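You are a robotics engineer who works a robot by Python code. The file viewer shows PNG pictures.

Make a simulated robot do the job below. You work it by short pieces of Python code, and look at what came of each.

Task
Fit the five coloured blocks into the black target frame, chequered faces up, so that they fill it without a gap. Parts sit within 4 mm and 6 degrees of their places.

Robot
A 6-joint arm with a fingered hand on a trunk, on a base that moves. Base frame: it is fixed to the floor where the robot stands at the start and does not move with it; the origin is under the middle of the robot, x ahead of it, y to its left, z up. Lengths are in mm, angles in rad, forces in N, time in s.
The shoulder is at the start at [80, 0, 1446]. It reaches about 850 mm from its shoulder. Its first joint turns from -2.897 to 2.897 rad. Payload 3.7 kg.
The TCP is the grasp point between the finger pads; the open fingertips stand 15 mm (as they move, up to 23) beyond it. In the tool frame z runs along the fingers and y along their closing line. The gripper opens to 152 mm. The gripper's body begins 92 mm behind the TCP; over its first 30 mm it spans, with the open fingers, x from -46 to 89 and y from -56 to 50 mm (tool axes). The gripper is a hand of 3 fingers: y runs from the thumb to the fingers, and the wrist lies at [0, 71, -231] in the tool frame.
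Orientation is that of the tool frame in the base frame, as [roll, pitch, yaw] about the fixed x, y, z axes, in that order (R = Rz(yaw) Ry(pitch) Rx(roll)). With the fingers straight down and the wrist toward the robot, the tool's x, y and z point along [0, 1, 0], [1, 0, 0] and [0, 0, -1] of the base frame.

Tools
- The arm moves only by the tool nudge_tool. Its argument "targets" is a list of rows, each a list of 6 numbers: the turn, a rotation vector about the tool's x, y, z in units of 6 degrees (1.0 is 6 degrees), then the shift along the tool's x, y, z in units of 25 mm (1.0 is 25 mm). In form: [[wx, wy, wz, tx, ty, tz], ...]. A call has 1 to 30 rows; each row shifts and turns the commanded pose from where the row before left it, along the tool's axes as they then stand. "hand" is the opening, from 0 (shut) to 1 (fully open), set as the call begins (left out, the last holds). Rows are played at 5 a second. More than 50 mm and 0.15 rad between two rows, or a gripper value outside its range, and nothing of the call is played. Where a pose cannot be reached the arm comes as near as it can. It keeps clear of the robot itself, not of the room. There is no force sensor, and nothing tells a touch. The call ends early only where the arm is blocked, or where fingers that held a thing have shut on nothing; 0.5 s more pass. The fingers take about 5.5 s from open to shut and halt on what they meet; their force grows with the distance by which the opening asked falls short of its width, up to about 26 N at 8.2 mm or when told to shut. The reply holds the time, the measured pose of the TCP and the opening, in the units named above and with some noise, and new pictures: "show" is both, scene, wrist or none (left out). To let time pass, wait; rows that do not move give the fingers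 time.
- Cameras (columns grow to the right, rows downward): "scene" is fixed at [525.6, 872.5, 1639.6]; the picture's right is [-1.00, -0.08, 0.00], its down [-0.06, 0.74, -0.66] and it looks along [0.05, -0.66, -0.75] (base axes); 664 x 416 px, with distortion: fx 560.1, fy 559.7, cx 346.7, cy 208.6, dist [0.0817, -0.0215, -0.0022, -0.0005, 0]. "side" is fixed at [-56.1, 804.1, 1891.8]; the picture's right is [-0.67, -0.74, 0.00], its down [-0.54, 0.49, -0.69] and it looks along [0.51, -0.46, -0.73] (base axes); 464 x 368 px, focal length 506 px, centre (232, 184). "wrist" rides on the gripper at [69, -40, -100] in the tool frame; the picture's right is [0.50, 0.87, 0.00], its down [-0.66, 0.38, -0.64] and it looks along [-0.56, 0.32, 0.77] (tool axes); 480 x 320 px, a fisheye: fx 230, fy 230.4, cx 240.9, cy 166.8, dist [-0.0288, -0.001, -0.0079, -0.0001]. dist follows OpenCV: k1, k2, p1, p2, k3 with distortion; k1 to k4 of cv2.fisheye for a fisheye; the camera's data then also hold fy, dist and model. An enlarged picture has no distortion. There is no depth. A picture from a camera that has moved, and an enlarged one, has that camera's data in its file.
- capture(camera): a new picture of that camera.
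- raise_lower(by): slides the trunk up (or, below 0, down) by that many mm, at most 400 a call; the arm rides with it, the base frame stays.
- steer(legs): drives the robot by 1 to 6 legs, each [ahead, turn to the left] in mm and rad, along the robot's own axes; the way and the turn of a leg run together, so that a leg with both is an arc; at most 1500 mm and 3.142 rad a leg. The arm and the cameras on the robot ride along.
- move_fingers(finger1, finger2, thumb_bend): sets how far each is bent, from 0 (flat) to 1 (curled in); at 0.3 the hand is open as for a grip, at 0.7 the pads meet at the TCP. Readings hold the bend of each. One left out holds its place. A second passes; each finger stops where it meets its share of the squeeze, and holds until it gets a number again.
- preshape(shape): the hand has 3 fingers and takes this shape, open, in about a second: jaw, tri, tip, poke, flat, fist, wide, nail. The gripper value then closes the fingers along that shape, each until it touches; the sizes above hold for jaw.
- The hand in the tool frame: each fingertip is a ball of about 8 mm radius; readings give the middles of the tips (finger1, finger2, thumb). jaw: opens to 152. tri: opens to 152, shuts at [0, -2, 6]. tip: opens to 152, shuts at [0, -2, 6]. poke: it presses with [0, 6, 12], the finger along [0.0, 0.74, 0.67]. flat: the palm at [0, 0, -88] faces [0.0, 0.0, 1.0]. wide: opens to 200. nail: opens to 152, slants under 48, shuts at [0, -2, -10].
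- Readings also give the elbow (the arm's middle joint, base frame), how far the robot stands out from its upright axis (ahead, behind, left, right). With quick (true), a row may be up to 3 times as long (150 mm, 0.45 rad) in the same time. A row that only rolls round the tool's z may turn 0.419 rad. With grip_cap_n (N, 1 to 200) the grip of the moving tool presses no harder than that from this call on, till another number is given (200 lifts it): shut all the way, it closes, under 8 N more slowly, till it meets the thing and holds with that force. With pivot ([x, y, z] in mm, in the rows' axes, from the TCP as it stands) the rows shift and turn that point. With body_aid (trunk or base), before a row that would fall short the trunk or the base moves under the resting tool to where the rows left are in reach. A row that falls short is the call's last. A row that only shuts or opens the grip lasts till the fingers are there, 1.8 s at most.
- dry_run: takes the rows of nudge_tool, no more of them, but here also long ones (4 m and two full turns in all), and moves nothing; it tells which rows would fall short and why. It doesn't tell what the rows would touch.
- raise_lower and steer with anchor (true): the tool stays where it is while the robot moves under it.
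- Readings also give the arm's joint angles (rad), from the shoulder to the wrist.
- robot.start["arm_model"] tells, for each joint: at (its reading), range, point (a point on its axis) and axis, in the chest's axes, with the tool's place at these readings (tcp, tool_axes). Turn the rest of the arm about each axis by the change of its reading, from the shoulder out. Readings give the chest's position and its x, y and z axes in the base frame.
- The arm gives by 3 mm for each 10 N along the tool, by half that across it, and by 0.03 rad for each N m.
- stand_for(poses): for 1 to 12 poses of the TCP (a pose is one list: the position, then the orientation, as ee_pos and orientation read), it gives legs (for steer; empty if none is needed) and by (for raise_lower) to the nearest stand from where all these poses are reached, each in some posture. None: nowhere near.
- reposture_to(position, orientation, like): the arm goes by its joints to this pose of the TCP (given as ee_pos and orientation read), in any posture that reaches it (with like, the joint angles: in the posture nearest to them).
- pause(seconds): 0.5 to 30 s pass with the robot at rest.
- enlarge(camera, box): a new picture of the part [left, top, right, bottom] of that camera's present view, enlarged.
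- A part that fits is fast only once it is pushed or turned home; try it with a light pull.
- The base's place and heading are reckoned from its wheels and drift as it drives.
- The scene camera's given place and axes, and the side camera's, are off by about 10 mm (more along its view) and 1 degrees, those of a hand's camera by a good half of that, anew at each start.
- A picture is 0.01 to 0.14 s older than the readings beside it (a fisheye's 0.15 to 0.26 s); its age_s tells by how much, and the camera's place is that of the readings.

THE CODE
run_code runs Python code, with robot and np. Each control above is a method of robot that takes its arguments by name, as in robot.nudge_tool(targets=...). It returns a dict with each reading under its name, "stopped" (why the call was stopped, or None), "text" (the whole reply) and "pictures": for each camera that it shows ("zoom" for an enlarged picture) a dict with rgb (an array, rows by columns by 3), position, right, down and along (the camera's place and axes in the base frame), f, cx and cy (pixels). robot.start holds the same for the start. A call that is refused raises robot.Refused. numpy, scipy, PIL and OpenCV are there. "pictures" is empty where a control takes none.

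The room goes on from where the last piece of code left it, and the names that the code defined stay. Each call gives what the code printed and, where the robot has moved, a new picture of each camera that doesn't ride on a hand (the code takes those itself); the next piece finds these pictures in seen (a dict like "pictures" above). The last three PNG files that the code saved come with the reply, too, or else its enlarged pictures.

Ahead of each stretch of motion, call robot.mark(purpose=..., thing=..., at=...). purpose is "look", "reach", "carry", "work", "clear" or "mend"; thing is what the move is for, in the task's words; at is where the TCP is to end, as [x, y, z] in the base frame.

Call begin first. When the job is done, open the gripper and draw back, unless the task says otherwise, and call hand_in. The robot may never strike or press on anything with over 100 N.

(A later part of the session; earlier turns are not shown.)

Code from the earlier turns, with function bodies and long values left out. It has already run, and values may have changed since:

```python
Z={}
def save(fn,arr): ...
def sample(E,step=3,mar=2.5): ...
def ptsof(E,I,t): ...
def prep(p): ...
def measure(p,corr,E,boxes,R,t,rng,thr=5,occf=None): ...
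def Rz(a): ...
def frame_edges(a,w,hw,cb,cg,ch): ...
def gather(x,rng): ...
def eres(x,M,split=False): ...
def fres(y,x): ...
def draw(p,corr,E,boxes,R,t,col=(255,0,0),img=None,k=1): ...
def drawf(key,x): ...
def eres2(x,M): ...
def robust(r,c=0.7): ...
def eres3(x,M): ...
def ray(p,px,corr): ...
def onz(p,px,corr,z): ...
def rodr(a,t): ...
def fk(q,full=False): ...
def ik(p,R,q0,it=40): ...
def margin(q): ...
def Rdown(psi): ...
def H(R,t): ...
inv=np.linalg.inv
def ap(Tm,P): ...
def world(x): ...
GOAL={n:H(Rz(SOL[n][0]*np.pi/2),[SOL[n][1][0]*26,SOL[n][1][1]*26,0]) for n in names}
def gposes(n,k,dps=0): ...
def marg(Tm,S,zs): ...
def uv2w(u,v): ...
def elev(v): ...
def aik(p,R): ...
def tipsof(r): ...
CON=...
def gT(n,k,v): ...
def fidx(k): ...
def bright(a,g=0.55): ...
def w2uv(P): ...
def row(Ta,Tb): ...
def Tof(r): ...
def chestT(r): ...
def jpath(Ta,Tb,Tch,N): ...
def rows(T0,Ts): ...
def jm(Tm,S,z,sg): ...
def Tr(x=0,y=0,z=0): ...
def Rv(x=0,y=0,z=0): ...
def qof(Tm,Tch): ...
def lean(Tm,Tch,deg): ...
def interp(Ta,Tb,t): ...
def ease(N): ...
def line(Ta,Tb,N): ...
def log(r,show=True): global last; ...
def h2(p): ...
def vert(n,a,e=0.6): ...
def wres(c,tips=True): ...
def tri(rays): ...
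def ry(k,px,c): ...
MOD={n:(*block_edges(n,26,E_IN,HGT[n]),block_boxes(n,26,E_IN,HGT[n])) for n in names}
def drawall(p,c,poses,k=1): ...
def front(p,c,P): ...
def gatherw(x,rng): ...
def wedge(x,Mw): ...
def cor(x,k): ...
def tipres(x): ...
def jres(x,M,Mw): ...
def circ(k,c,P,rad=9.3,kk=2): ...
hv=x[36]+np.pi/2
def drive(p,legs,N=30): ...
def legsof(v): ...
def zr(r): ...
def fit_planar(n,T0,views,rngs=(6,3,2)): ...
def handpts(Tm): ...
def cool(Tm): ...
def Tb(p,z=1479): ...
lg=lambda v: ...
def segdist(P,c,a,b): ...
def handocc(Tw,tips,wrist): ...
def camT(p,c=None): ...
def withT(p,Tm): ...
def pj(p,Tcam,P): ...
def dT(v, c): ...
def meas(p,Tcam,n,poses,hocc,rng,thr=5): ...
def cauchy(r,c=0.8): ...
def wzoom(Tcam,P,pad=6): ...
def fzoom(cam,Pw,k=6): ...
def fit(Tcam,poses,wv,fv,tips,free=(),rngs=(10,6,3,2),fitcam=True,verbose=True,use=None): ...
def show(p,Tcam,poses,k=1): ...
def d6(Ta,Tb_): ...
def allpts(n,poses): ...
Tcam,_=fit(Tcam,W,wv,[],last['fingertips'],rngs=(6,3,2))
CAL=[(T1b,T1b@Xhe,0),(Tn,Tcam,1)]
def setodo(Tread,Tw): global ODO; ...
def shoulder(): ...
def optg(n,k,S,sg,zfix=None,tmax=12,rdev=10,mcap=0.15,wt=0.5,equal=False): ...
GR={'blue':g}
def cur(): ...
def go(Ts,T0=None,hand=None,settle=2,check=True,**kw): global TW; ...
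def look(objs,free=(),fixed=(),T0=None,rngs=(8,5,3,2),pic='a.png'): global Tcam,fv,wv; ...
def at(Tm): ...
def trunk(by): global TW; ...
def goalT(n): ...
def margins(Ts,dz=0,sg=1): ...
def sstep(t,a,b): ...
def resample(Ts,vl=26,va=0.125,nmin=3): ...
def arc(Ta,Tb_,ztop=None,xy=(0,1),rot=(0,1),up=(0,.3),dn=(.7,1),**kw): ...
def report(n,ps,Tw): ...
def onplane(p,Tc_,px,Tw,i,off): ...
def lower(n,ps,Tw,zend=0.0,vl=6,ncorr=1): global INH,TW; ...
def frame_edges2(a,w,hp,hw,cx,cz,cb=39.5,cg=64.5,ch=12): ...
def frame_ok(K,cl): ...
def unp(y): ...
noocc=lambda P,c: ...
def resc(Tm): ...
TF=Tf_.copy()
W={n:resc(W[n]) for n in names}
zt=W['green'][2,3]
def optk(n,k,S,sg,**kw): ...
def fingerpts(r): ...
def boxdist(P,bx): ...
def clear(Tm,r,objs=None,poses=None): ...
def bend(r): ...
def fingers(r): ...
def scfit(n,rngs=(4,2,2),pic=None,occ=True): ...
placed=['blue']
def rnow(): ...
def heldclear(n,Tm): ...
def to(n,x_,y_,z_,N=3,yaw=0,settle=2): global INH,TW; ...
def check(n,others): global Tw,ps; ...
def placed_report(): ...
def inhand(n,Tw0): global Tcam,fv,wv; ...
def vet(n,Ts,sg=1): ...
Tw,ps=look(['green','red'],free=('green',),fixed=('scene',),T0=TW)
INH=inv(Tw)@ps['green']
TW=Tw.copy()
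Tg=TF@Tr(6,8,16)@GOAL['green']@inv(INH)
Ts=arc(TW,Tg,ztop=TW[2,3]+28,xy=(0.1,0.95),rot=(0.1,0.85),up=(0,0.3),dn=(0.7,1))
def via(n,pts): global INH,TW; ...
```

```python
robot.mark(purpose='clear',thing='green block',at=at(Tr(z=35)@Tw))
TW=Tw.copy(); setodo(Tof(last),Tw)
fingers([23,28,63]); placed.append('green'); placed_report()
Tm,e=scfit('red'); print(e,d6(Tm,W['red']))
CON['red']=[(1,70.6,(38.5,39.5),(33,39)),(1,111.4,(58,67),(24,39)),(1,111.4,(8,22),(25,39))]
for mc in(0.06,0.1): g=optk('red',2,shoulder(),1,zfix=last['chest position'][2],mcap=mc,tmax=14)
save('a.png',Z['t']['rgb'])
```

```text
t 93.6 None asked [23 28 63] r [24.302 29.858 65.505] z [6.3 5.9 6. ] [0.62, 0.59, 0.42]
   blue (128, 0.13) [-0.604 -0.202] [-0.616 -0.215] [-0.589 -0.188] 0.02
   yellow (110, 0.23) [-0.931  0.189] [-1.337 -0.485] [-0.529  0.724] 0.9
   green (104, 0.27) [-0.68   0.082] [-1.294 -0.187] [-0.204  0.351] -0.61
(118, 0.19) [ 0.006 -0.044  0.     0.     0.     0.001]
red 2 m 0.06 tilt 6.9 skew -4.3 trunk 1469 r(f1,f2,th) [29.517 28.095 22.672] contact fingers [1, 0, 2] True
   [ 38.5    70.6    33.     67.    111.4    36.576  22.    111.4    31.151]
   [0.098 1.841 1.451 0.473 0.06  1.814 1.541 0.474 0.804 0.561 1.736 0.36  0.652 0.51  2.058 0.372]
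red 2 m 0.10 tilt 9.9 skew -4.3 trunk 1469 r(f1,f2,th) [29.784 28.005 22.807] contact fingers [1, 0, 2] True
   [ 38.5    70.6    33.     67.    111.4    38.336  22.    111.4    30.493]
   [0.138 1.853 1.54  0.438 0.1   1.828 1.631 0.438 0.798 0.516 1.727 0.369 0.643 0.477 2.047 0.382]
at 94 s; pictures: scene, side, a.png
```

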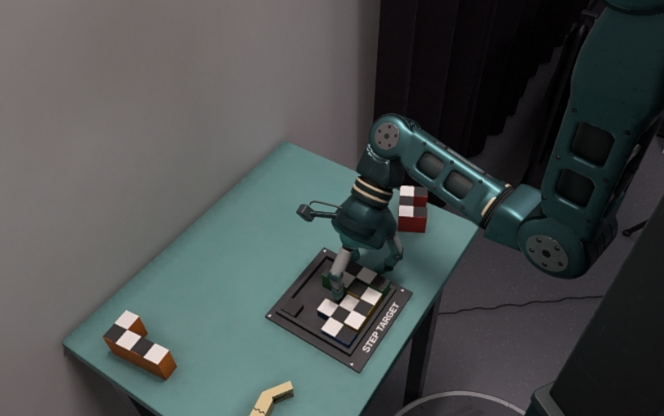

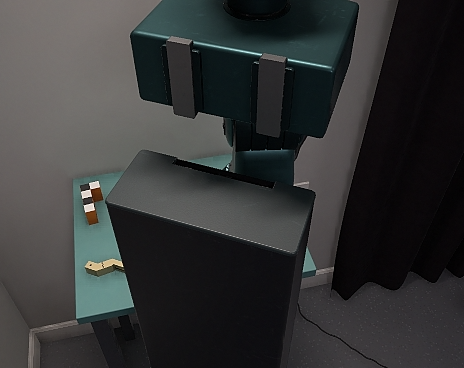

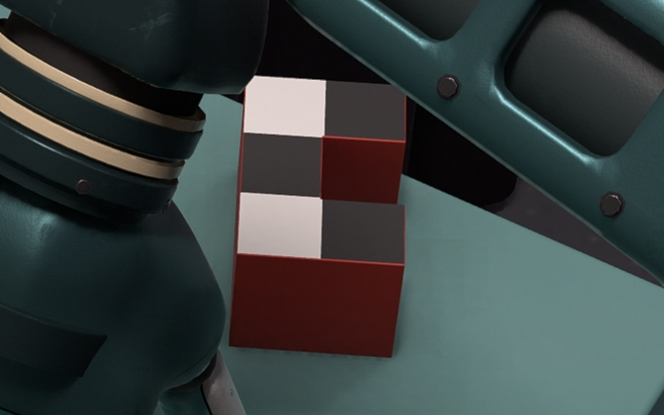

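```python
GR['red']=g; Tpk=W['red']@inv(GOAL['red'])@g.T
print(clear(Tpk,[39]*3)); print(clear(TF@g.T,g.r,placed+['frame']),clear(TF@g.T,[37]*3,placed+['frame']))
Thov=Tr(z=27)@Tpk
Tup=Tr(z=24)@TW
Ts0=line(TW,Tup,3)
Ts=arc(Tup,Thov,ztop=Thov[2,3]+6,xy=(0,1),rot=(0,1),up=(0,0.4),dn=(0.8,1)); mg=margins(Ts0+Ts); print(len(Ts),mg.min(0))
mn=99
for Tm in Ts:
    c=clear(Tm,[39]*3); c2=clear(Tm,rnow()); print(w2uv(Tm[:3,3]),round(Tm[2,3]-zt),c,c2); mn=min([mn]+[min(v) for v in c.values()])
assert mn>5 and mg[:,:3].min()>0.02
go(Ts0,settle=0)
robot.mark(purpose='reach',thing='red block',at=at(Tpk))
go(Ts,hand=62/152,settle=0); log(robot.pause(seconds=0.5),False)
placed_report()
Tw,ps=look(['red','frame']); CAL.append((Tof(last),Tcam,2)); print(d6(Tw,Thov))
```

```text
{'red': [2.9, -0.5, 8.1]}
{'blue': [33.0, 4.0, 26.9], 'green': [4.9, 30.5, 47.9], 'frame': [25.9, 32.9, 9.5]} {'blue': [38.7, 3.8, 36.7], 'green': [3.3, 31.1, 60.7], 'frame': [25.1, 36.6, 7.6]}
9 [ 0.034  1.41   1.776 -0.169]
[[72.732 -6.403]] 67 {'green': [30.9, 23.4, 11.8]} {'green': [21.8, 20.4, 12.8]}
[[89.191 -5.137]] 70 {'green': [46.6, 38.9, 14.0]} {'green': [37.1, 35.5, 13.9]}
[[110.321  -3.512]] 72 {'green': [66.9, 59.0, 16.5]} {'green': [57.2, 55.4, 14.6]}
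[[134.269  -1.669]] 72 {} {'green': [80.2, 78.1, 14.1]}
[[159.128   0.243]] 72 {} {}
[[183.081   2.086]] 72 {'red': [32.0, 13.3, 44.5]} {'red': [26.1, 13.4, 68.9]}
[[204.316   3.719]] 72 {'red': [26.7, 12.6, 27.1]} {'red': [21.3, 12.9, 49.2]}
[[220.899   4.995]] 71 {'red': [22.4, 11.8, 17.2]} {'red': [17.7, 12.2, 34.7]}
[[230.034   5.698]] 66 {'red': [16.7, 11.0, 11.5]} {'red': [12.2, 9.7, 26.5]}
t 94.8 stopped None read-cmd [ 0.792 -1.404 -0.5   -0.358  0.666 -0.007] grip 63.0 q [-0.393, -0.161, 0.0, 1.937, 0.723, -1.777, 1.597] trunk 1468.9
t 97.0 stopped None read-cmd [ 2.303 -1.125  0.243 -0.172  0.709  0.126] grip 62.1 q [0.056, -0.01, 0.0, 1.824, 0.567, -1.962, 1.215] trunk 1468.9
   blue (136, 0.11) [-0.602 -0.192] [-0.621 -0.211] [-0.581 -0.171] 0.03
   yellow (115, 0.33) [-0.88   0.202] [-1.326 -0.537] [-0.44   0.789] 0.99
   green (154, 0.19) [-0.746  0.063] [-1.385 -0.218] [-0.25   0.343] -0.63
  fit: ['wr163:0.23', 'wf5:0.06', 'wr162:0.34', 'wg66:0.39', 'wr21:0.24', 'wf91:0.12']
  seen-read [-1.784  0.674  1.632  0.162 -0.077 -0.112]
[ 0.721 -0.052  2.076 -0.155  0.524  0.008]
at 98 s; pictures: scene, side, a.png
```

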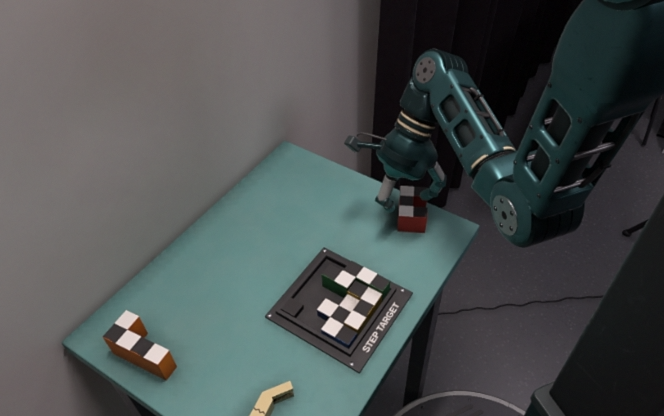

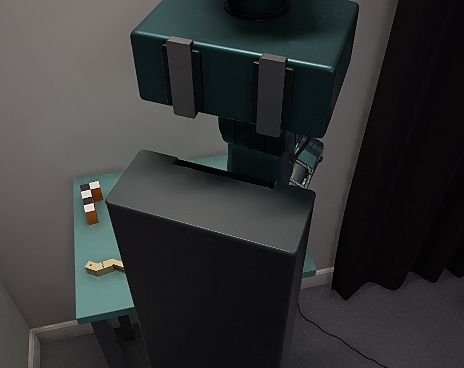

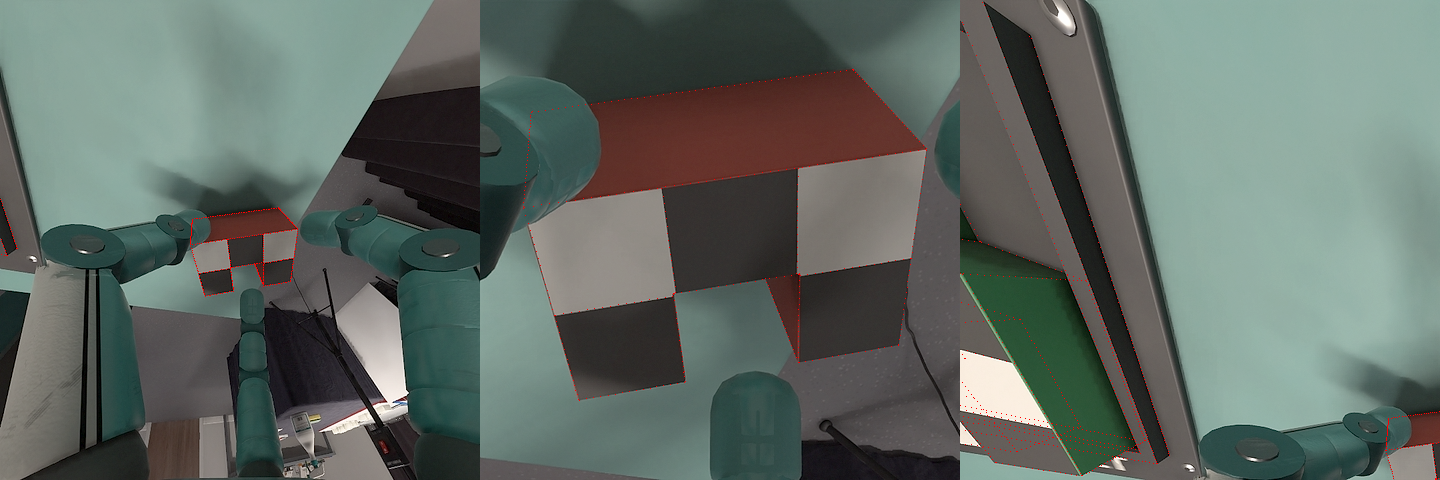

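```python
for dx in(0,1,2,3):
    Tg_=Tr(dx,0,1)@g.T; print(dx,clear(W['red']@inv(GOAL['red'])@Tg_,[39]*3),clear(TF@Tg_,[35]*3,['green']))
Tpk=W['red']@inv(GOAL['red'])@Tr(2.2,0,0.7)@g.T
setodo(Tof(last),Tw); TW=Tw.copy()
go(arc(TW,Tpk,xy=(0,0.4),rot=(0,0.4),dn=(0,1),vl=10),settle=0); log(robot.pause(seconds=0.5),False)
Tw,ps=look(['red','frame'],T0=TW); CAL.append((Tof(last),Tcam,2)); print(d6(Tw,Tpk))
print(ap(GOAL['red']@inv(W['red'])@Tw,tipsof(g.r)))
Tm,e=scfit('red',pic='b.png'); print(e,d6(Tm,W['red']))
```

```text
0 {'red': [2.9, -0.3, 8.1]} {'green': [3.6, 30.9, 58.8]}
1 {'red': [2.9, 0.6, 8.1]} {'green': [3.1, 29.9, 57.8]}
2 {'red': [2.9, 1.6, 8.1]} {'green': [2.7, 28.9, 56.8]}
3 {'red': [3.0, 2.6, 8.1]} {'green': [2.3, 27.9, 55.9]}
t 98.7 stopped None read-cmd [-1.954 -1.433  0.676 -0.124  0.185  0.048] grip 62.1 q [0.068, -0.012, 0.0, 1.717, 0.553, -1.873, 1.143] trunk 1468.9
  fit: ['wr163:0.20', 'wr159:0.32', 'wg10:0.43', 'wr40:0.32', 'wf72:0.14']
  seen-read [ 1.888  0.786 -0.686  0.258 -0.087 -0.051]
[-0.165 -0.646  0.19  -0.025  0.07  -0.015]
[[ 69.854 111.242  39.223]
 [ 41.346  70.443  33.923]
 [ 24.858 111.244  31.359]]
(137, 0.33) [ 0.03  -0.176  0.     0.     0.     0.083]
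at 99 s; pictures: scene, side, a.png, b.png
```

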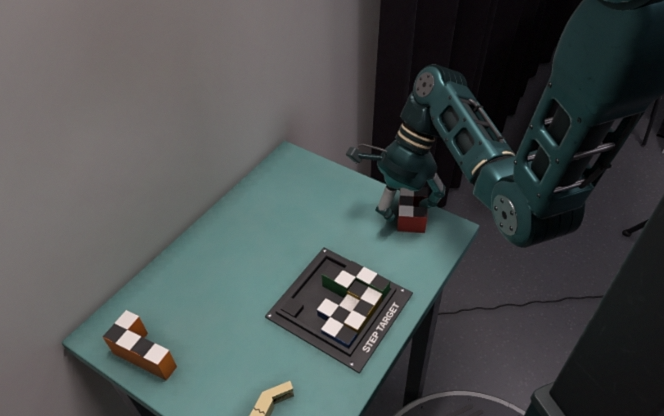

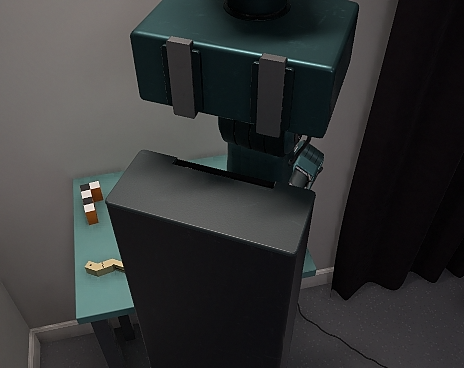

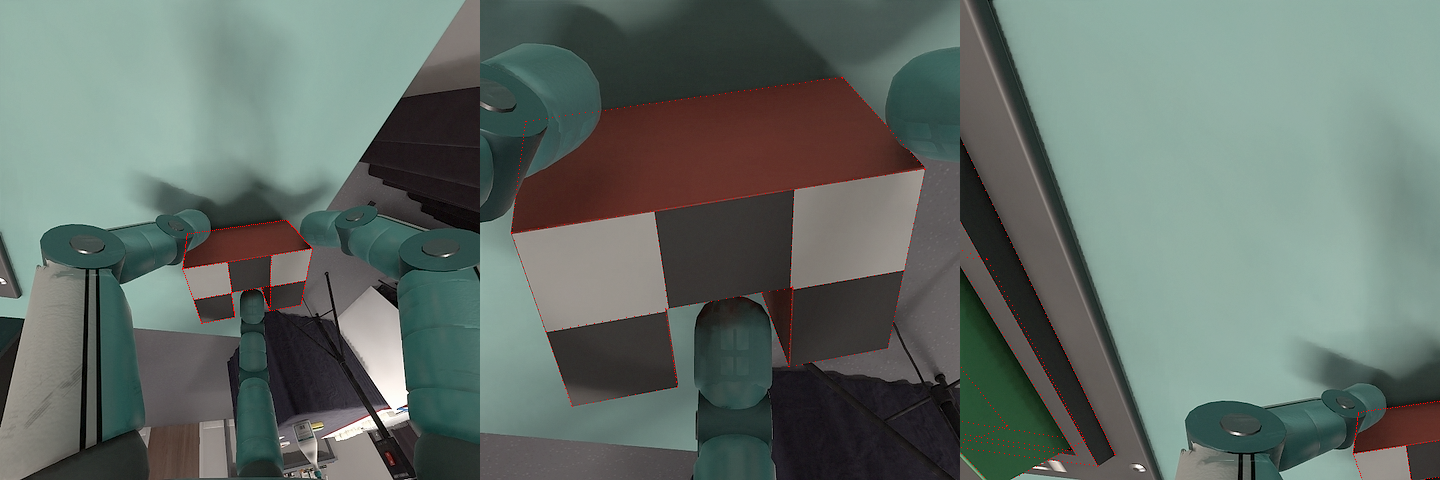

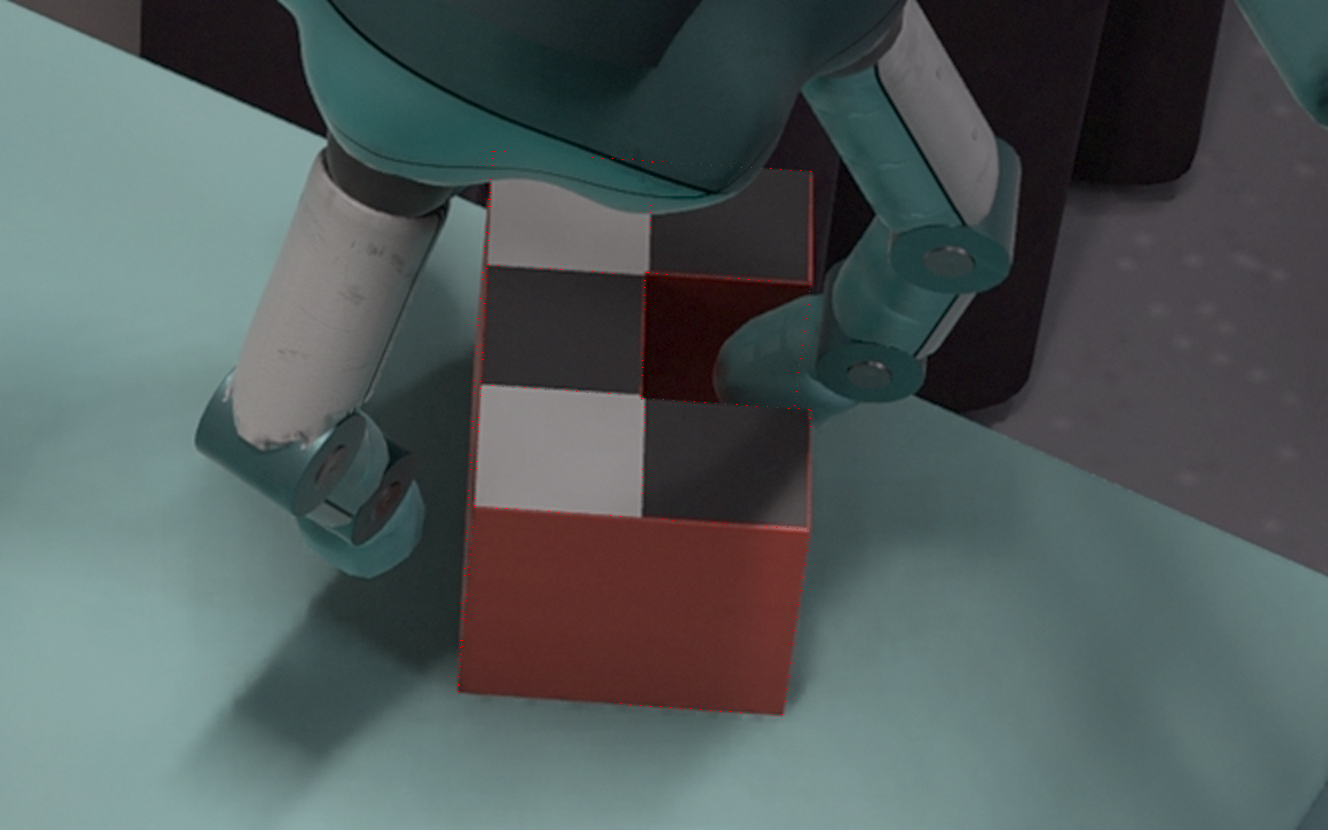

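```python
fingers(g.r+[0,0,0.5]); fingers(g.r-[4.5,6,3.5]); log(robot.pause(seconds=0.5),False); print(rnow())
Tw,ps=look(['red','frame'],free=('red',),fixed=('scene',),T0=TW); print('block moved',d6(ps['red'],W['red']),d6(Tw,TW)); print(ap(GOAL['red']@inv(ps['red'])@Tw,last['fingertips']))
INH=inv(Tw)@ps['red']; TW=Tw.copy(); setodo(Tof(last),Tw)
Tg=TF@Tr(-6,4,26)@GOAL['red']@inv(INH)
Ts=arc(TW,Tg,ztop=TW[2,3]+50,xy=(0.03,0.88),rot=(0.03,0.6),up=(0,0.4),dn=(0.78,1)); ok=vet('red',Ts); print(ok)
```

```text
t 100.1 None asked [29.784 28.005 23.307] r [30.343 29.601 23.902] z [6.2 5.6 6.2] [0.58, 0.59, 0.62]
t 101.4 None asked [25.284 22.005 19.307] r [26.931 26.223 19.801] z [6.  6.5 5.9] [0.6, 0.61, 0.63]
[26.931 26.223 19.801]
  fit: ['wr118:0.17', 'wr119:0.16', 'wg6:0.65', 'wr20:0.15', 'wf38:0.25', 'fr118:0.20']
  seen-read [ 1.973  1.799  0.475  0.112 -0.167  0.135]
block moved [-0.912  0.157  1.065  0.122 -0.742  0.207] [-0.477  0.77   1.251 -0.132  0.243  0.102]
[[ 66.825 109.449  38.012]
 [ 40.618  73.039  33.11 ]
 [ 26.306 110.534  30.841]]
15 [ 0.123  0.478  1.632 -0.14 ]
({}, 8.6) {}
({}, 17.6) {}
({}, 27.5) {}
({}, 37.3) {}
({}, 45.5) {}
({}, 50.6) {}
({'green': 14.1}, 51.4) {}
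({'green': 10.6, 'yellow': 21.8}, 51.5) {}
({'green': 10.6, 'yellow': 18.6}, 51.5) {}
({'green': 10.6, 'yellow': 18.6}, 51.6) {}
({'green': 10.6, 'yellow': 18.6}, 51.6) {}
({'green': 10.6, 'yellow': 18.7}, 51.6) {}
({'green': 10.1, 'yellow': 18.6}, 51.1) {}
({'green': 6.3, 'yellow': 10.5, 'blue': 15.3, 'frame': 23.3}, 40.3) {}
({'green': 6.3, 'yellow': 7.5, 'blue': 6.0, 'frame': 14.0}, 30.9) {}
True
at 102 s; pictures: scene, side, a.png, b.png
```

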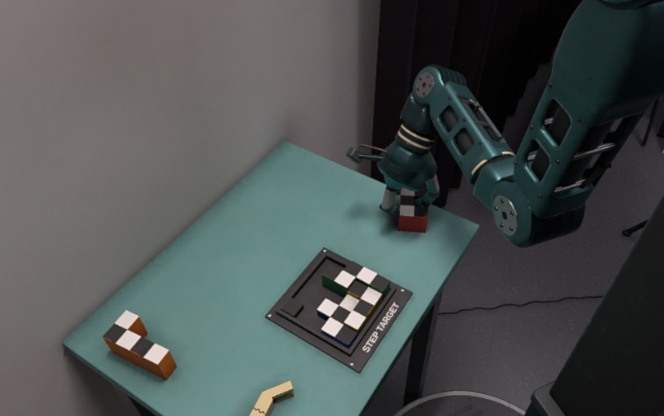

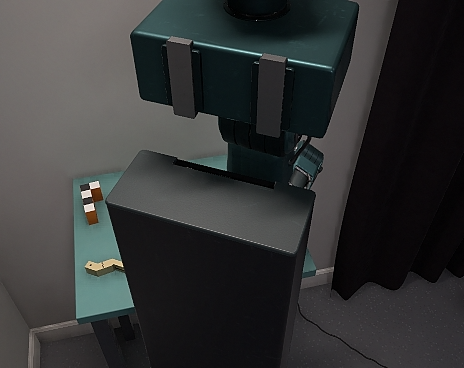

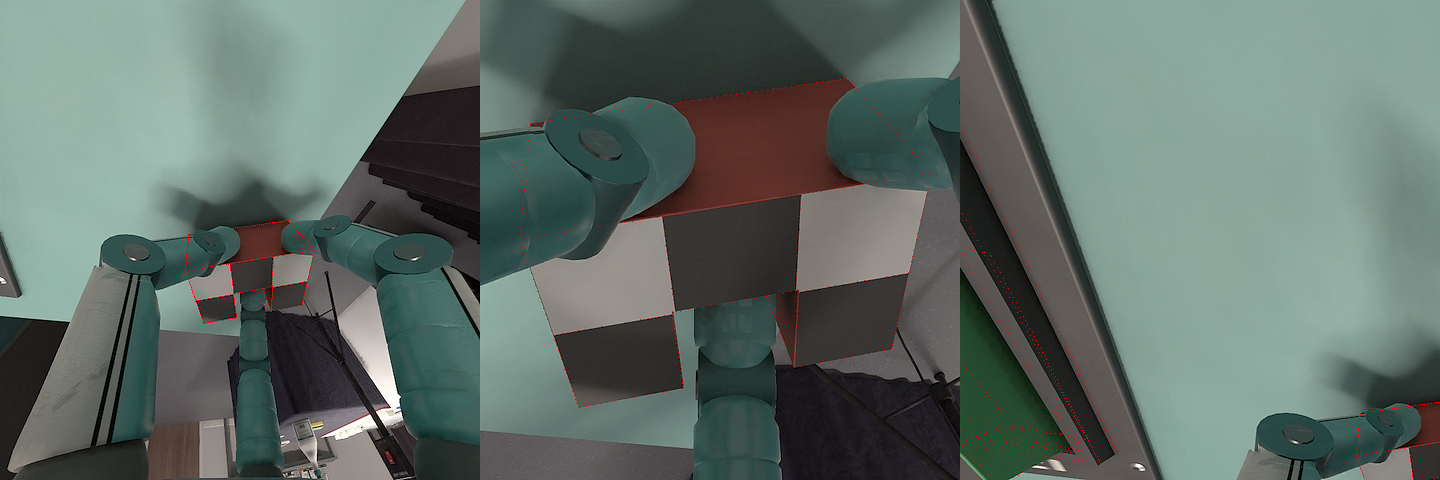

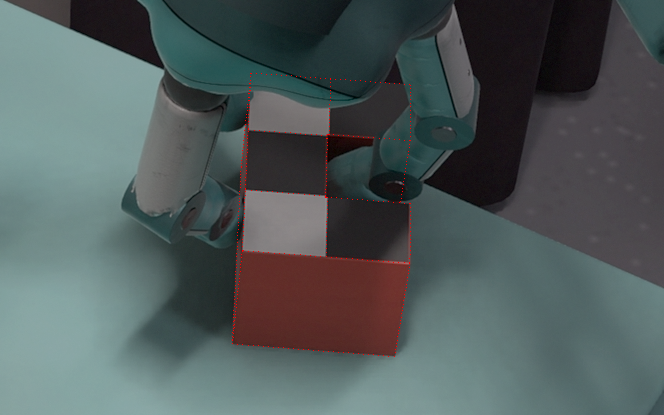

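```python
Tg=TF@Tr(-6.5,4,27)@GOAL['red']@inv(INH)
Ts=arc(TW,Tg,ztop=TW[2,3]+50,xy=(0.03,0.88),rot=(0.03,0.6),up=(0,0.4),dn=(0.78,1),vl=22); assert vet('red',Ts)
robot.mark(purpose='carry',thing='red block',at=at(goalT('red')@inv(INH)))
go(Ts,settle=0); log(robot.pause(seconds=0.5),False); W['red']=TW@INH
check('red',['green','frame']); placed_report()
```

```text
17 [ 0.122  0.476  1.621 -0.14 ]
({}, 7.6) {}
({}, 15.3) {}
({}, 23.9) {}
({}, 32.7) {}
({}, 40.9) {}
({}, 47.4) {}
({}, 51.0) {}
({'green': 13.2}, 51.4) {}
({'green': 10.6, 'yellow': 22.8}, 51.5) {}
({'green': 10.6, 'yellow': 18.6}, 51.5) {}
({'green': 10.6, 'yellow': 18.6}, 51.6) {}
({'green': 10.6, 'yellow': 18.6}, 51.6) {}
({'green': 10.6, 'yellow': 18.6}, 51.6) {}
({'green': 10.6, 'yellow': 18.8}, 51.6) {}
({'green': 9.5, 'yellow': 17.7}, 50.0) {}
({'green': 6.8, 'yellow': 10.5, 'blue': 15.0, 'frame': 23.0}, 39.9) {}
({'green': 6.8, 'yellow': 7.9, 'blue': 7.0, 'frame': 15.0}, 31.9) {}
t 105.5 stopped None read-cmd [ 0.599  2.076  0.246 -0.006  0.     0.11 ] grip 25.2 q [-0.951, -0.052, 0.0, 1.88, 0.239, -1.328, 2.515] trunk 1468.9
  fit: ['wg83:0.16', 'wy27:0.21', 'wr115:0.19', 'wf103:0.24', 'wg51:0.38', 'wy28:0.11', 'wr119:0.24', 'wg79:0.39', 'wy28:0.15', 'wr61:0.15', 'wf11:0.14', 'wg82:0.16', 'wy28:0.09', 'wr119:0.15', 'wf123:0.14', 'fr125:0.34']
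  seen-read [-1.175 -2.362 -1.674 -0.001 -0.018 -0.071]
red err mean [-6.17   6.352 24.079] min [-6.311  6.087 22.408] max [-6.083  6.59  26.573] rot [3.807 0.6   0.271]
  in-hand change [ 1.548 -1.689  2.076  2.614  2.826  0.498]
   blue (96, 0.21) [-0.58  -0.239] [-0.645 -0.304] [-0.522 -0.182] -0.09
   yellow (114, 0.28) [-0.873  0.269] [-1.327 -0.482] [-0.426  0.866] 1.0
   green (115, 0.27) [-0.72   0.043] [-1.441 -0.274] [-0.161  0.359] -0.71
at 106 s; pictures: scene, side, a.png, b.png
```

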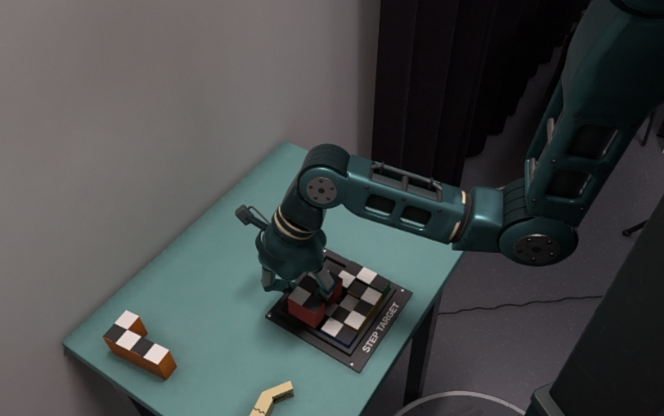

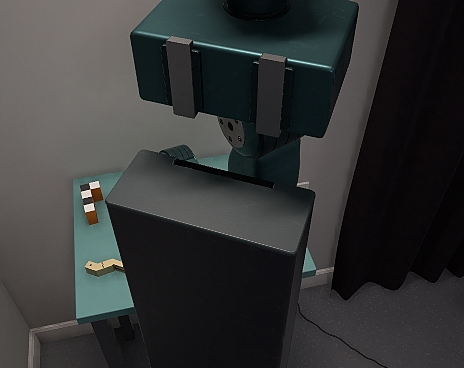

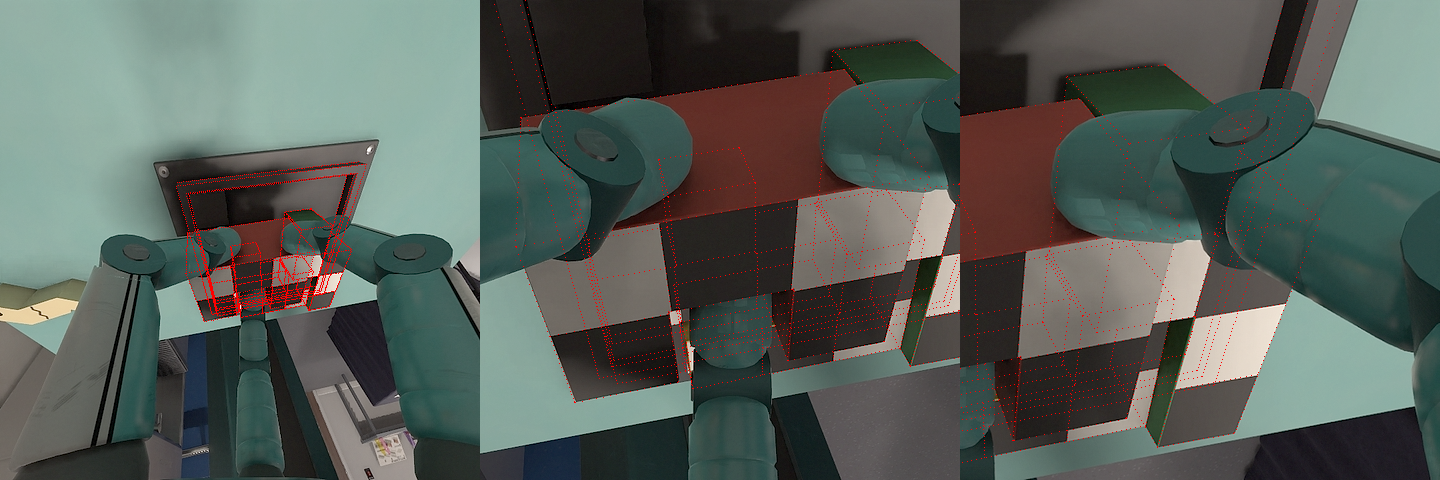

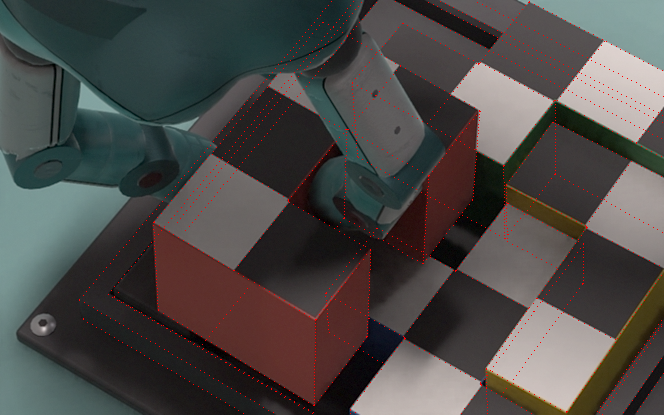

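```python
print(rnow(),ap(GOAL['red']@inv(ps['red'])@Tw,last['fingertips']))
to('red',-0.55,3.0,23,N=3,settle=0); log(robot.pause(seconds=0.5),False)
check('red',['green','frame']); placed_report(); print(rnow(),ap(GOAL['red']@inv(ps['red'])@Tw,last['fingertips']))
```

```text
[26.893 25.519 19.801] [[ 66.181 110.432  38.196]
 [ 41.009  73.603  32.751]
 [ 26.209 110.374  30.001]]
t 106.9 stopped None read-cmd [ 0.312 -1.326  0.117 -0.145 -0.114 -0.19 ] grip 25.2 q [-0.925, -0.014, 0.0, 1.834, 0.255, -1.386, 2.515] trunk 1468.9
  fit: ['wg81:0.19', 'wr102:0.21', 'wf108:0.24', 'wg59:0.44', 'wr102:0.26', 'wg80:0.47', 'wr57:0.27', 'wf12:0.03', 'wg85:0.15', 'wr114:0.21', 'wf123:0.22', 'fr120:0.38']
  seen-read [-0.378  0.839 -0.315  0.008 -0.015  0.001]
red err mean [-0.425  3.55  23.057] min [-0.554  3.293 22.942] max [-0.214  3.805 23.224] rot [ 0.24  -0.052 -0.381]
  in-hand change [ 0.148 -0.216 -0.166  0.037  0.03   0.087]
   blue (104, 0.18) [-0.605 -0.206] [-0.613 -0.213] [-0.599 -0.199] -0.01
   yellow (112, 0.29) [-0.875  0.255] [-1.327 -0.495] [-0.428  0.851] 1.0
   green (105, 0.27) [-0.699  0.059] [-1.478 -0.284] [-0.094  0.4  ] -0.77
[26.893 25.519 19.801] [[ 66.219 110.307  38.015]
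 [ 41.098  73.439  32.606]
 [ 26.249 110.186  29.815]]
at 107 s; pictures: scene, side, a.png, b.png
```

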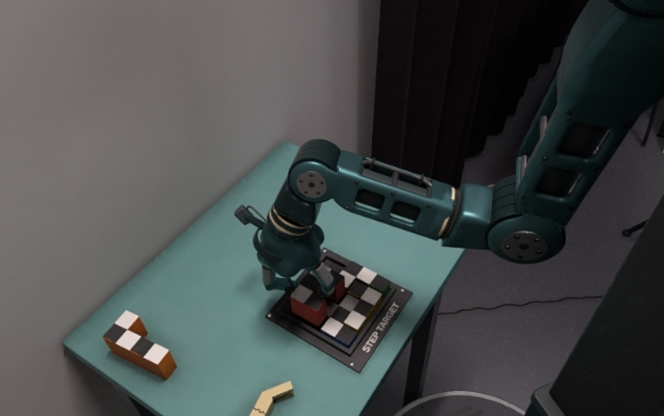

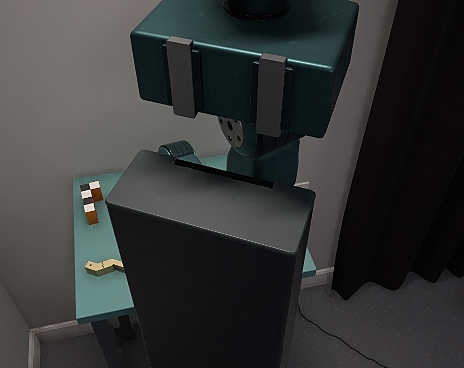

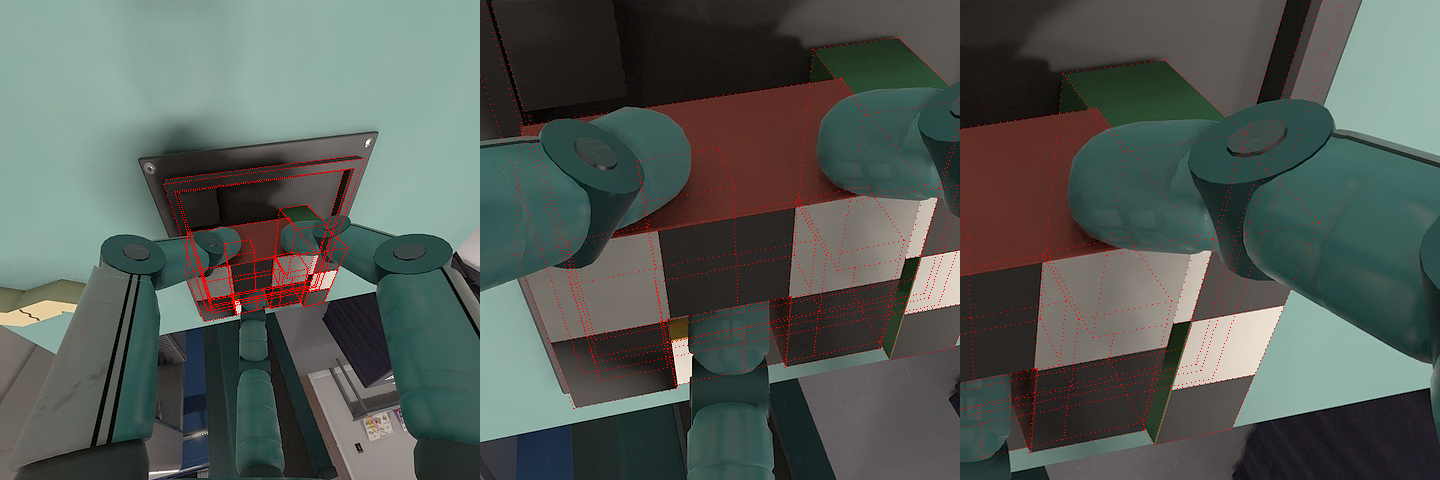

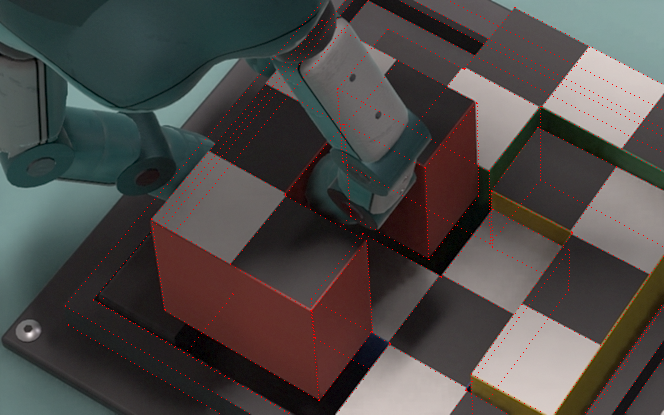

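```python
via('red',[(-0.5,3.3,21,-0.2),(-0.5,3,18.5,-0.15),(-0.5,2,16,-0.1),(-0.4,0.8,14.3,-0.1),(-0.3,-0.2,13.5,-0.1)])
check('red',['green','frame']); placed_report()
```

```text
t 108.7 stopped None read-cmd [ 0.575  0.743  0.274  0.268 -0.136  0.356] grip 25.2 q [-0.923, -0.026, 0.0, 1.812, 0.267, -1.354, 2.498] trunk 1468.9
  fit: ['wg83:0.19', 'wy26:0.26', 'wr117:0.25', 'wf116:0.26', 'wg54:0.45', 'wy26:0.09', 'wr118:0.22', 'wg82:0.42', 'wy26:0.13', 'wr62:0.24', 'wf11:0.08', 'wg83:0.14', 'wy26:0.12', 'wr119:0.15', 'wf123:0.20', 'fr115:0.45']
  seen-read [-0.867 -0.327 -0.269  0.075 -0.154 -0.014]
red err mean [-0.561 -0.696 13.466] min [-0.708 -0.873 13.209] max [-0.472 -0.518 13.746] rot [0.111 0.327 0.264]
  in-hand change [-0.05   0.233  0.242 -0.078  0.103 -0.122]
   blue (88, 0.21) [-0.593 -0.267] [-0.652 -0.326] [-0.541 -0.215] -0.08
   yellow (109, 0.27) [-0.874  0.245] [-1.324 -0.5  ] [-0.43   0.837] 0.99
   green (104, 0.28) [-0.693  0.065] [-1.486 -0.284] [-0.078  0.412] -0.78
at 109 s; pictures: scene, side, a.png, b.png
```

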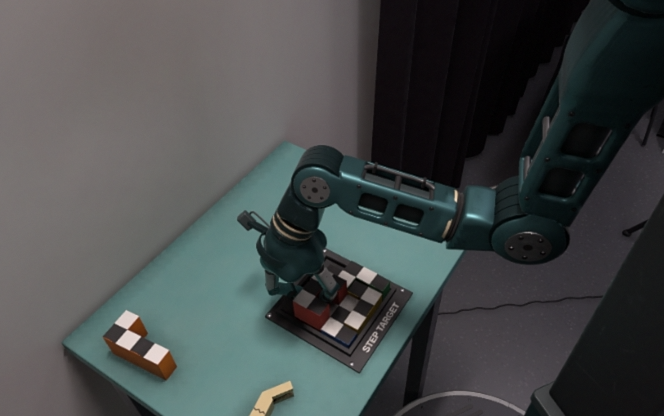

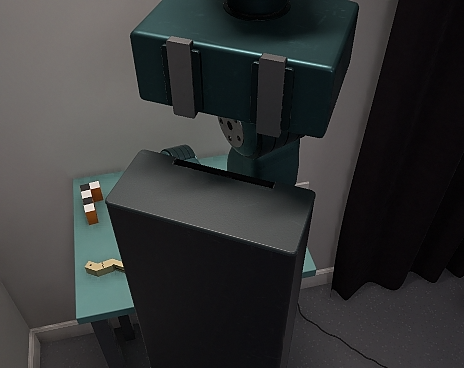

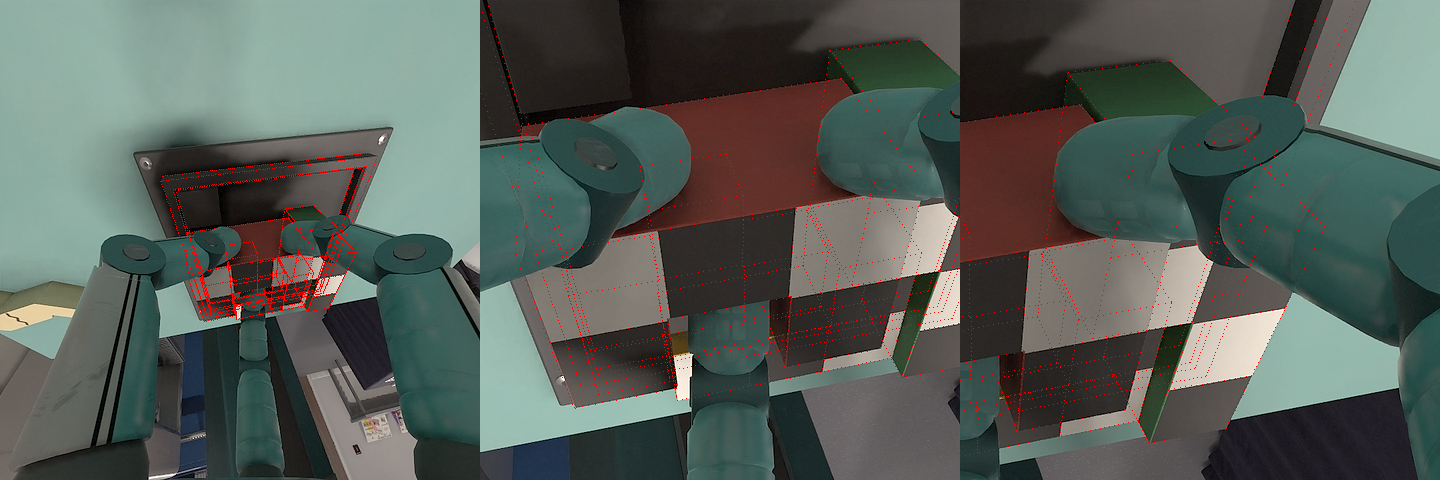

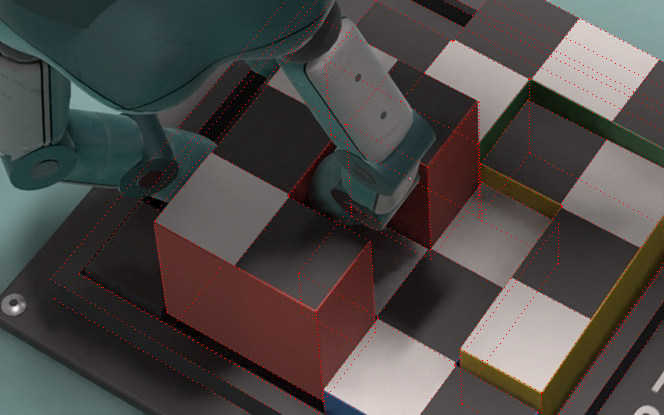

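```python
via('red',[(-0.45,-0.6,11.5,0.15),(-0.4,-0.55,8.5,0.1),(-0.4,-0.5,5,0.1),(-0.4,-0.5,2,0.1),(-0.4,-0.5,0.1,0.1)])
check('red',['green','frame']); placed_report()
```

```text
t 110.6 stopped None read-cmd [-0.726 -0.252 -0.193 -0.438  0.298  0.138] grip 25.2 q [-0.93, -0.024, 0.0, 1.759, 0.257, -1.311, 2.492] trunk 1468.9
  fit: ['wg90:0.16', 'wy46:0.36', 'wr118:0.27', 'wb11:0.31', 'wf109:0.21', 'wg39:0.40', 'wy46:0.38', 'wr109:0.33', 'wb11:0.23', 'wg89:0.39', 'wy46:0.42', 'wr53:0.21', 'wf4:0.40', 'wg91:0.14', 'wy46:0.26', 'wr116:0.21', 'wb11:0.34', 'wf109:0.25', 'fr93:0.47']
  seen-read [ 0.504  0.061  0.08   0.093 -0.149  0.019]
red err mean [-0.159 -0.359  0.246] min [-0.273 -0.498  0.144] max [-0.089 -0.221  0.371] rot [ 0.109 -0.097  0.206]
  in-hand change [ 0.008 -0.188 -0.293  0.271 -0.102  0.042]
   blue (81, 0.22) [-0.538 -0.331] [-0.647 -0.441] [-0.442 -0.236] -0.15
   yellow (112, 0.28) [-0.849  0.15 ] [-1.269 -0.545] [-0.435  0.703] 0.93
   green (107, 0.22) [-0.416  0.066] [-1.154 -0.258] [0.156 0.389] -0.73
at 111 s; pictures: scene, side, a.png, b.png
```

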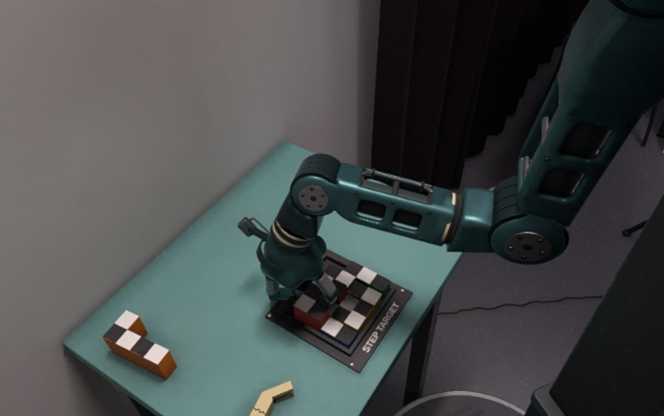

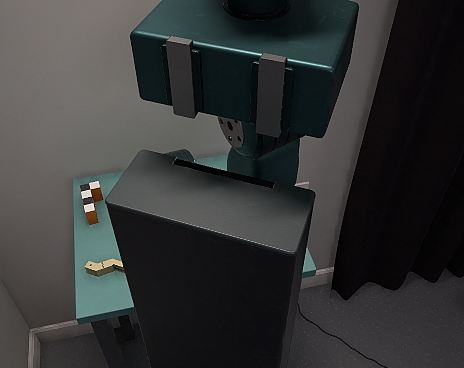

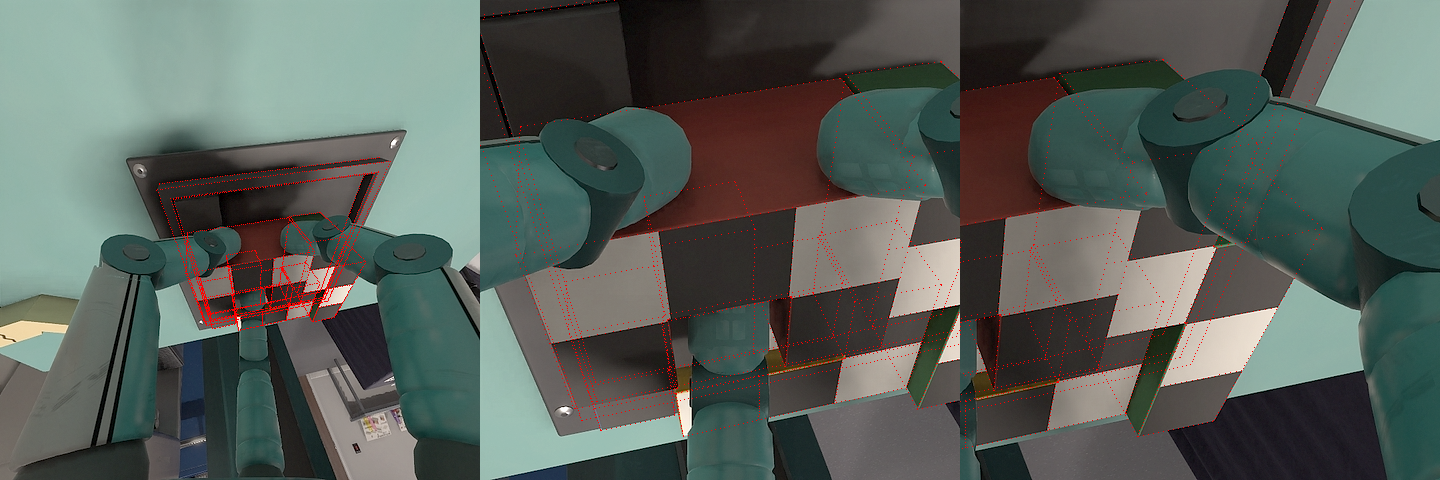

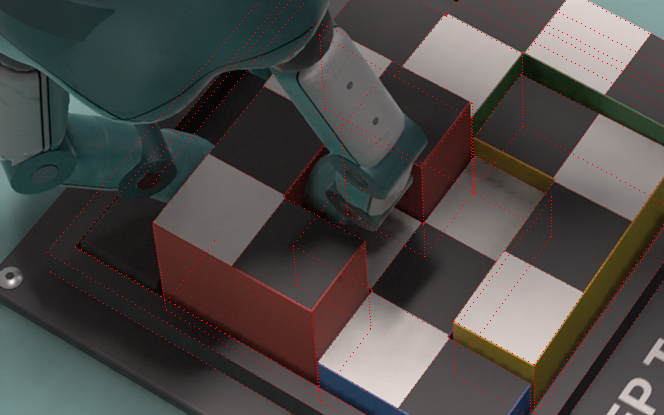

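```python
robot.mark(purpose='clear',thing='red block',at=at(Tr(z=35)@Tw))
TW=Tw.copy(); setodo(Tof(last),Tw)
fingers([34,32,28]); placed.append('red'); placed_report()
Tm,e=scfit('orange'); print(e,d6(Tm,W['orange'])); save('a.png',Z['t']['rgb'])
CON['orange']=[(1,96.6,(88,92),(46.5,47)),(1,137.4,(105,123),(30,47)),(1,137.4,(50,76),(30,47))]
for z_ in(last['chest position'][2],None):
    for mc in(0.06,0.1):
        g=optk('orange',1,shoulder(),-1,zfix=z_,mcap=mc,tmax=14); print('     ',clear(TF@g.T,g.r,placed+['frame']),clear(W['orange']@inv(GOAL['orange'])@g.T,g.r+7))
base=ap(ODO@chestT(last),[0,0,0]); S2=base[:2]+80*np.array([np.cos(hv+0.5),np.sin(hv+0.5)])
g=optk('orange',2,S2,1,mcap=0.1,tmax=14); print('     ',clear(TF@g.T,g.r,placed+['frame']),clear(W['orange']@inv(GOAL['orange'])@g.T,g.r+7))
```

```text
t 112.2 None asked [34 32 28] r [35.912 32.325 28.502] z [6.2 6.9 6.4] [0.56, 0.57, 0.58]
   blue (81, 0.22) [-0.538 -0.33 ] [-0.649 -0.442] [-0.44  -0.233] -0.16
   yellow (120, 0.3) [-0.832  0.131] [-1.24  -0.547] [-0.428  0.669] 0.91
   green (106, 0.24) [-0.413  0.032] [-1.135 -0.286] [0.148 0.348] -0.71
   red (94, 0.45) [-0.289 -0.154] [-0.559 -0.482] [-0.124  0.173] 0.49
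(234, 0.19) [ 0.031 -0.027  0.     0.     0.     0.008]
orange 1 m 0.06 tilt 8.4 skew -1.3 trunk 1469 r(f1,f2,th) [30.554 19.966 21.318] contact fingers [0, 2, 1] True
   [ 88.     96.6    46.5   107.351 137.4    47.     71.925 137.4    42.132]
   [1.492 0.102 0.06  1.157 1.414 0.06  0.129 1.124 0.287 1.271 1.214 0.583 0.159 1.132 1.554 0.593]
      {'green': [1.5, 25.8, 26.9], 'red': [2.3, 24.8, 36.6]} {'orange': [5.9, 2.6, 2.3]}
orange 1 m 0.10 tilt 12.2 skew -0.2 trunk 1469 r(f1,f2,th) [31.106 19.702 19.493] contact fingers [0, 2, 1] True
   [ 88.     96.6    46.5   105.    137.4    47.     71.742 137.4    40.213]
   [1.504 0.152 0.1   1.108 1.435 0.1   0.171 1.081 0.27  1.266 1.095 0.615 0.148 1.119 1.434 0.62 ]
      {'green': [1.5, 25.6, 26.7], 'red': [2.3, 24.8, 35.0]} {'orange': [5.9, 2.4, 2.5]}
orange 1 m 0.06 tilt 2.3 skew -5.5 trunk 1451 r(f1,f2,th) [28.57  21.32  29.798] contact fingers [0, 2, 1] True
   [ 88.     96.6    46.709 117.847 137.4    46.741  73.398 137.4    45.303]
   [1.373 0.082 0.06  1.21  1.297 0.06  0.123 1.181 0.244 1.268 1.5   0.543 0.108 1.137 1.833 0.568]
      {'green': [1.7, 26.3, 29.3], 'red': [2.4, 24.8, 44.2]} {'orange': [5.9, 3.0, 1.9]}
orange 1 m 0.10 tilt 6.2 skew -4.7 trunk 1453 r(f1,f2,th) [30.832 17.825 23.515] contact fingers [0, 2, 1] True
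   [ 88.     96.6    46.5   111.741 137.4    47.     76.    137.4    43.473]
   [1.388 0.13  0.1   1.162 1.32  0.1   0.165 1.138 0.229 1.264 1.363 0.578 0.1   1.126 1.693 0.598]
      {'green': [1.5, 25.5, 27.6], 'red': [2.3, 24.8, 39.6]} {'orange': [5.9, 2.9, 2.0]}
orange 2 m 0.10 tilt 12.8 skew -2.1 trunk 1402 r(f1,f2,th) [17.962 32.396 16.27 ] contact fingers [1, 0, 2] True
   [ 88.    96.6   46.5  105.   137.4   47.    76.   137.4   40.79]
   [0.268 2.068 0.1   1.288 0.212 2.043 0.152 1.273 0.275 0.84  2.07  0.507 0.1   0.76  2.374 0.567]
      {'green': [26.7, 1.5, 25.1], 'red': [35.0, 2.3, 24.8]} {'orange': [2.3, 5.9, 2.6]}
at 112 s; pictures: scene, side, a.png
```

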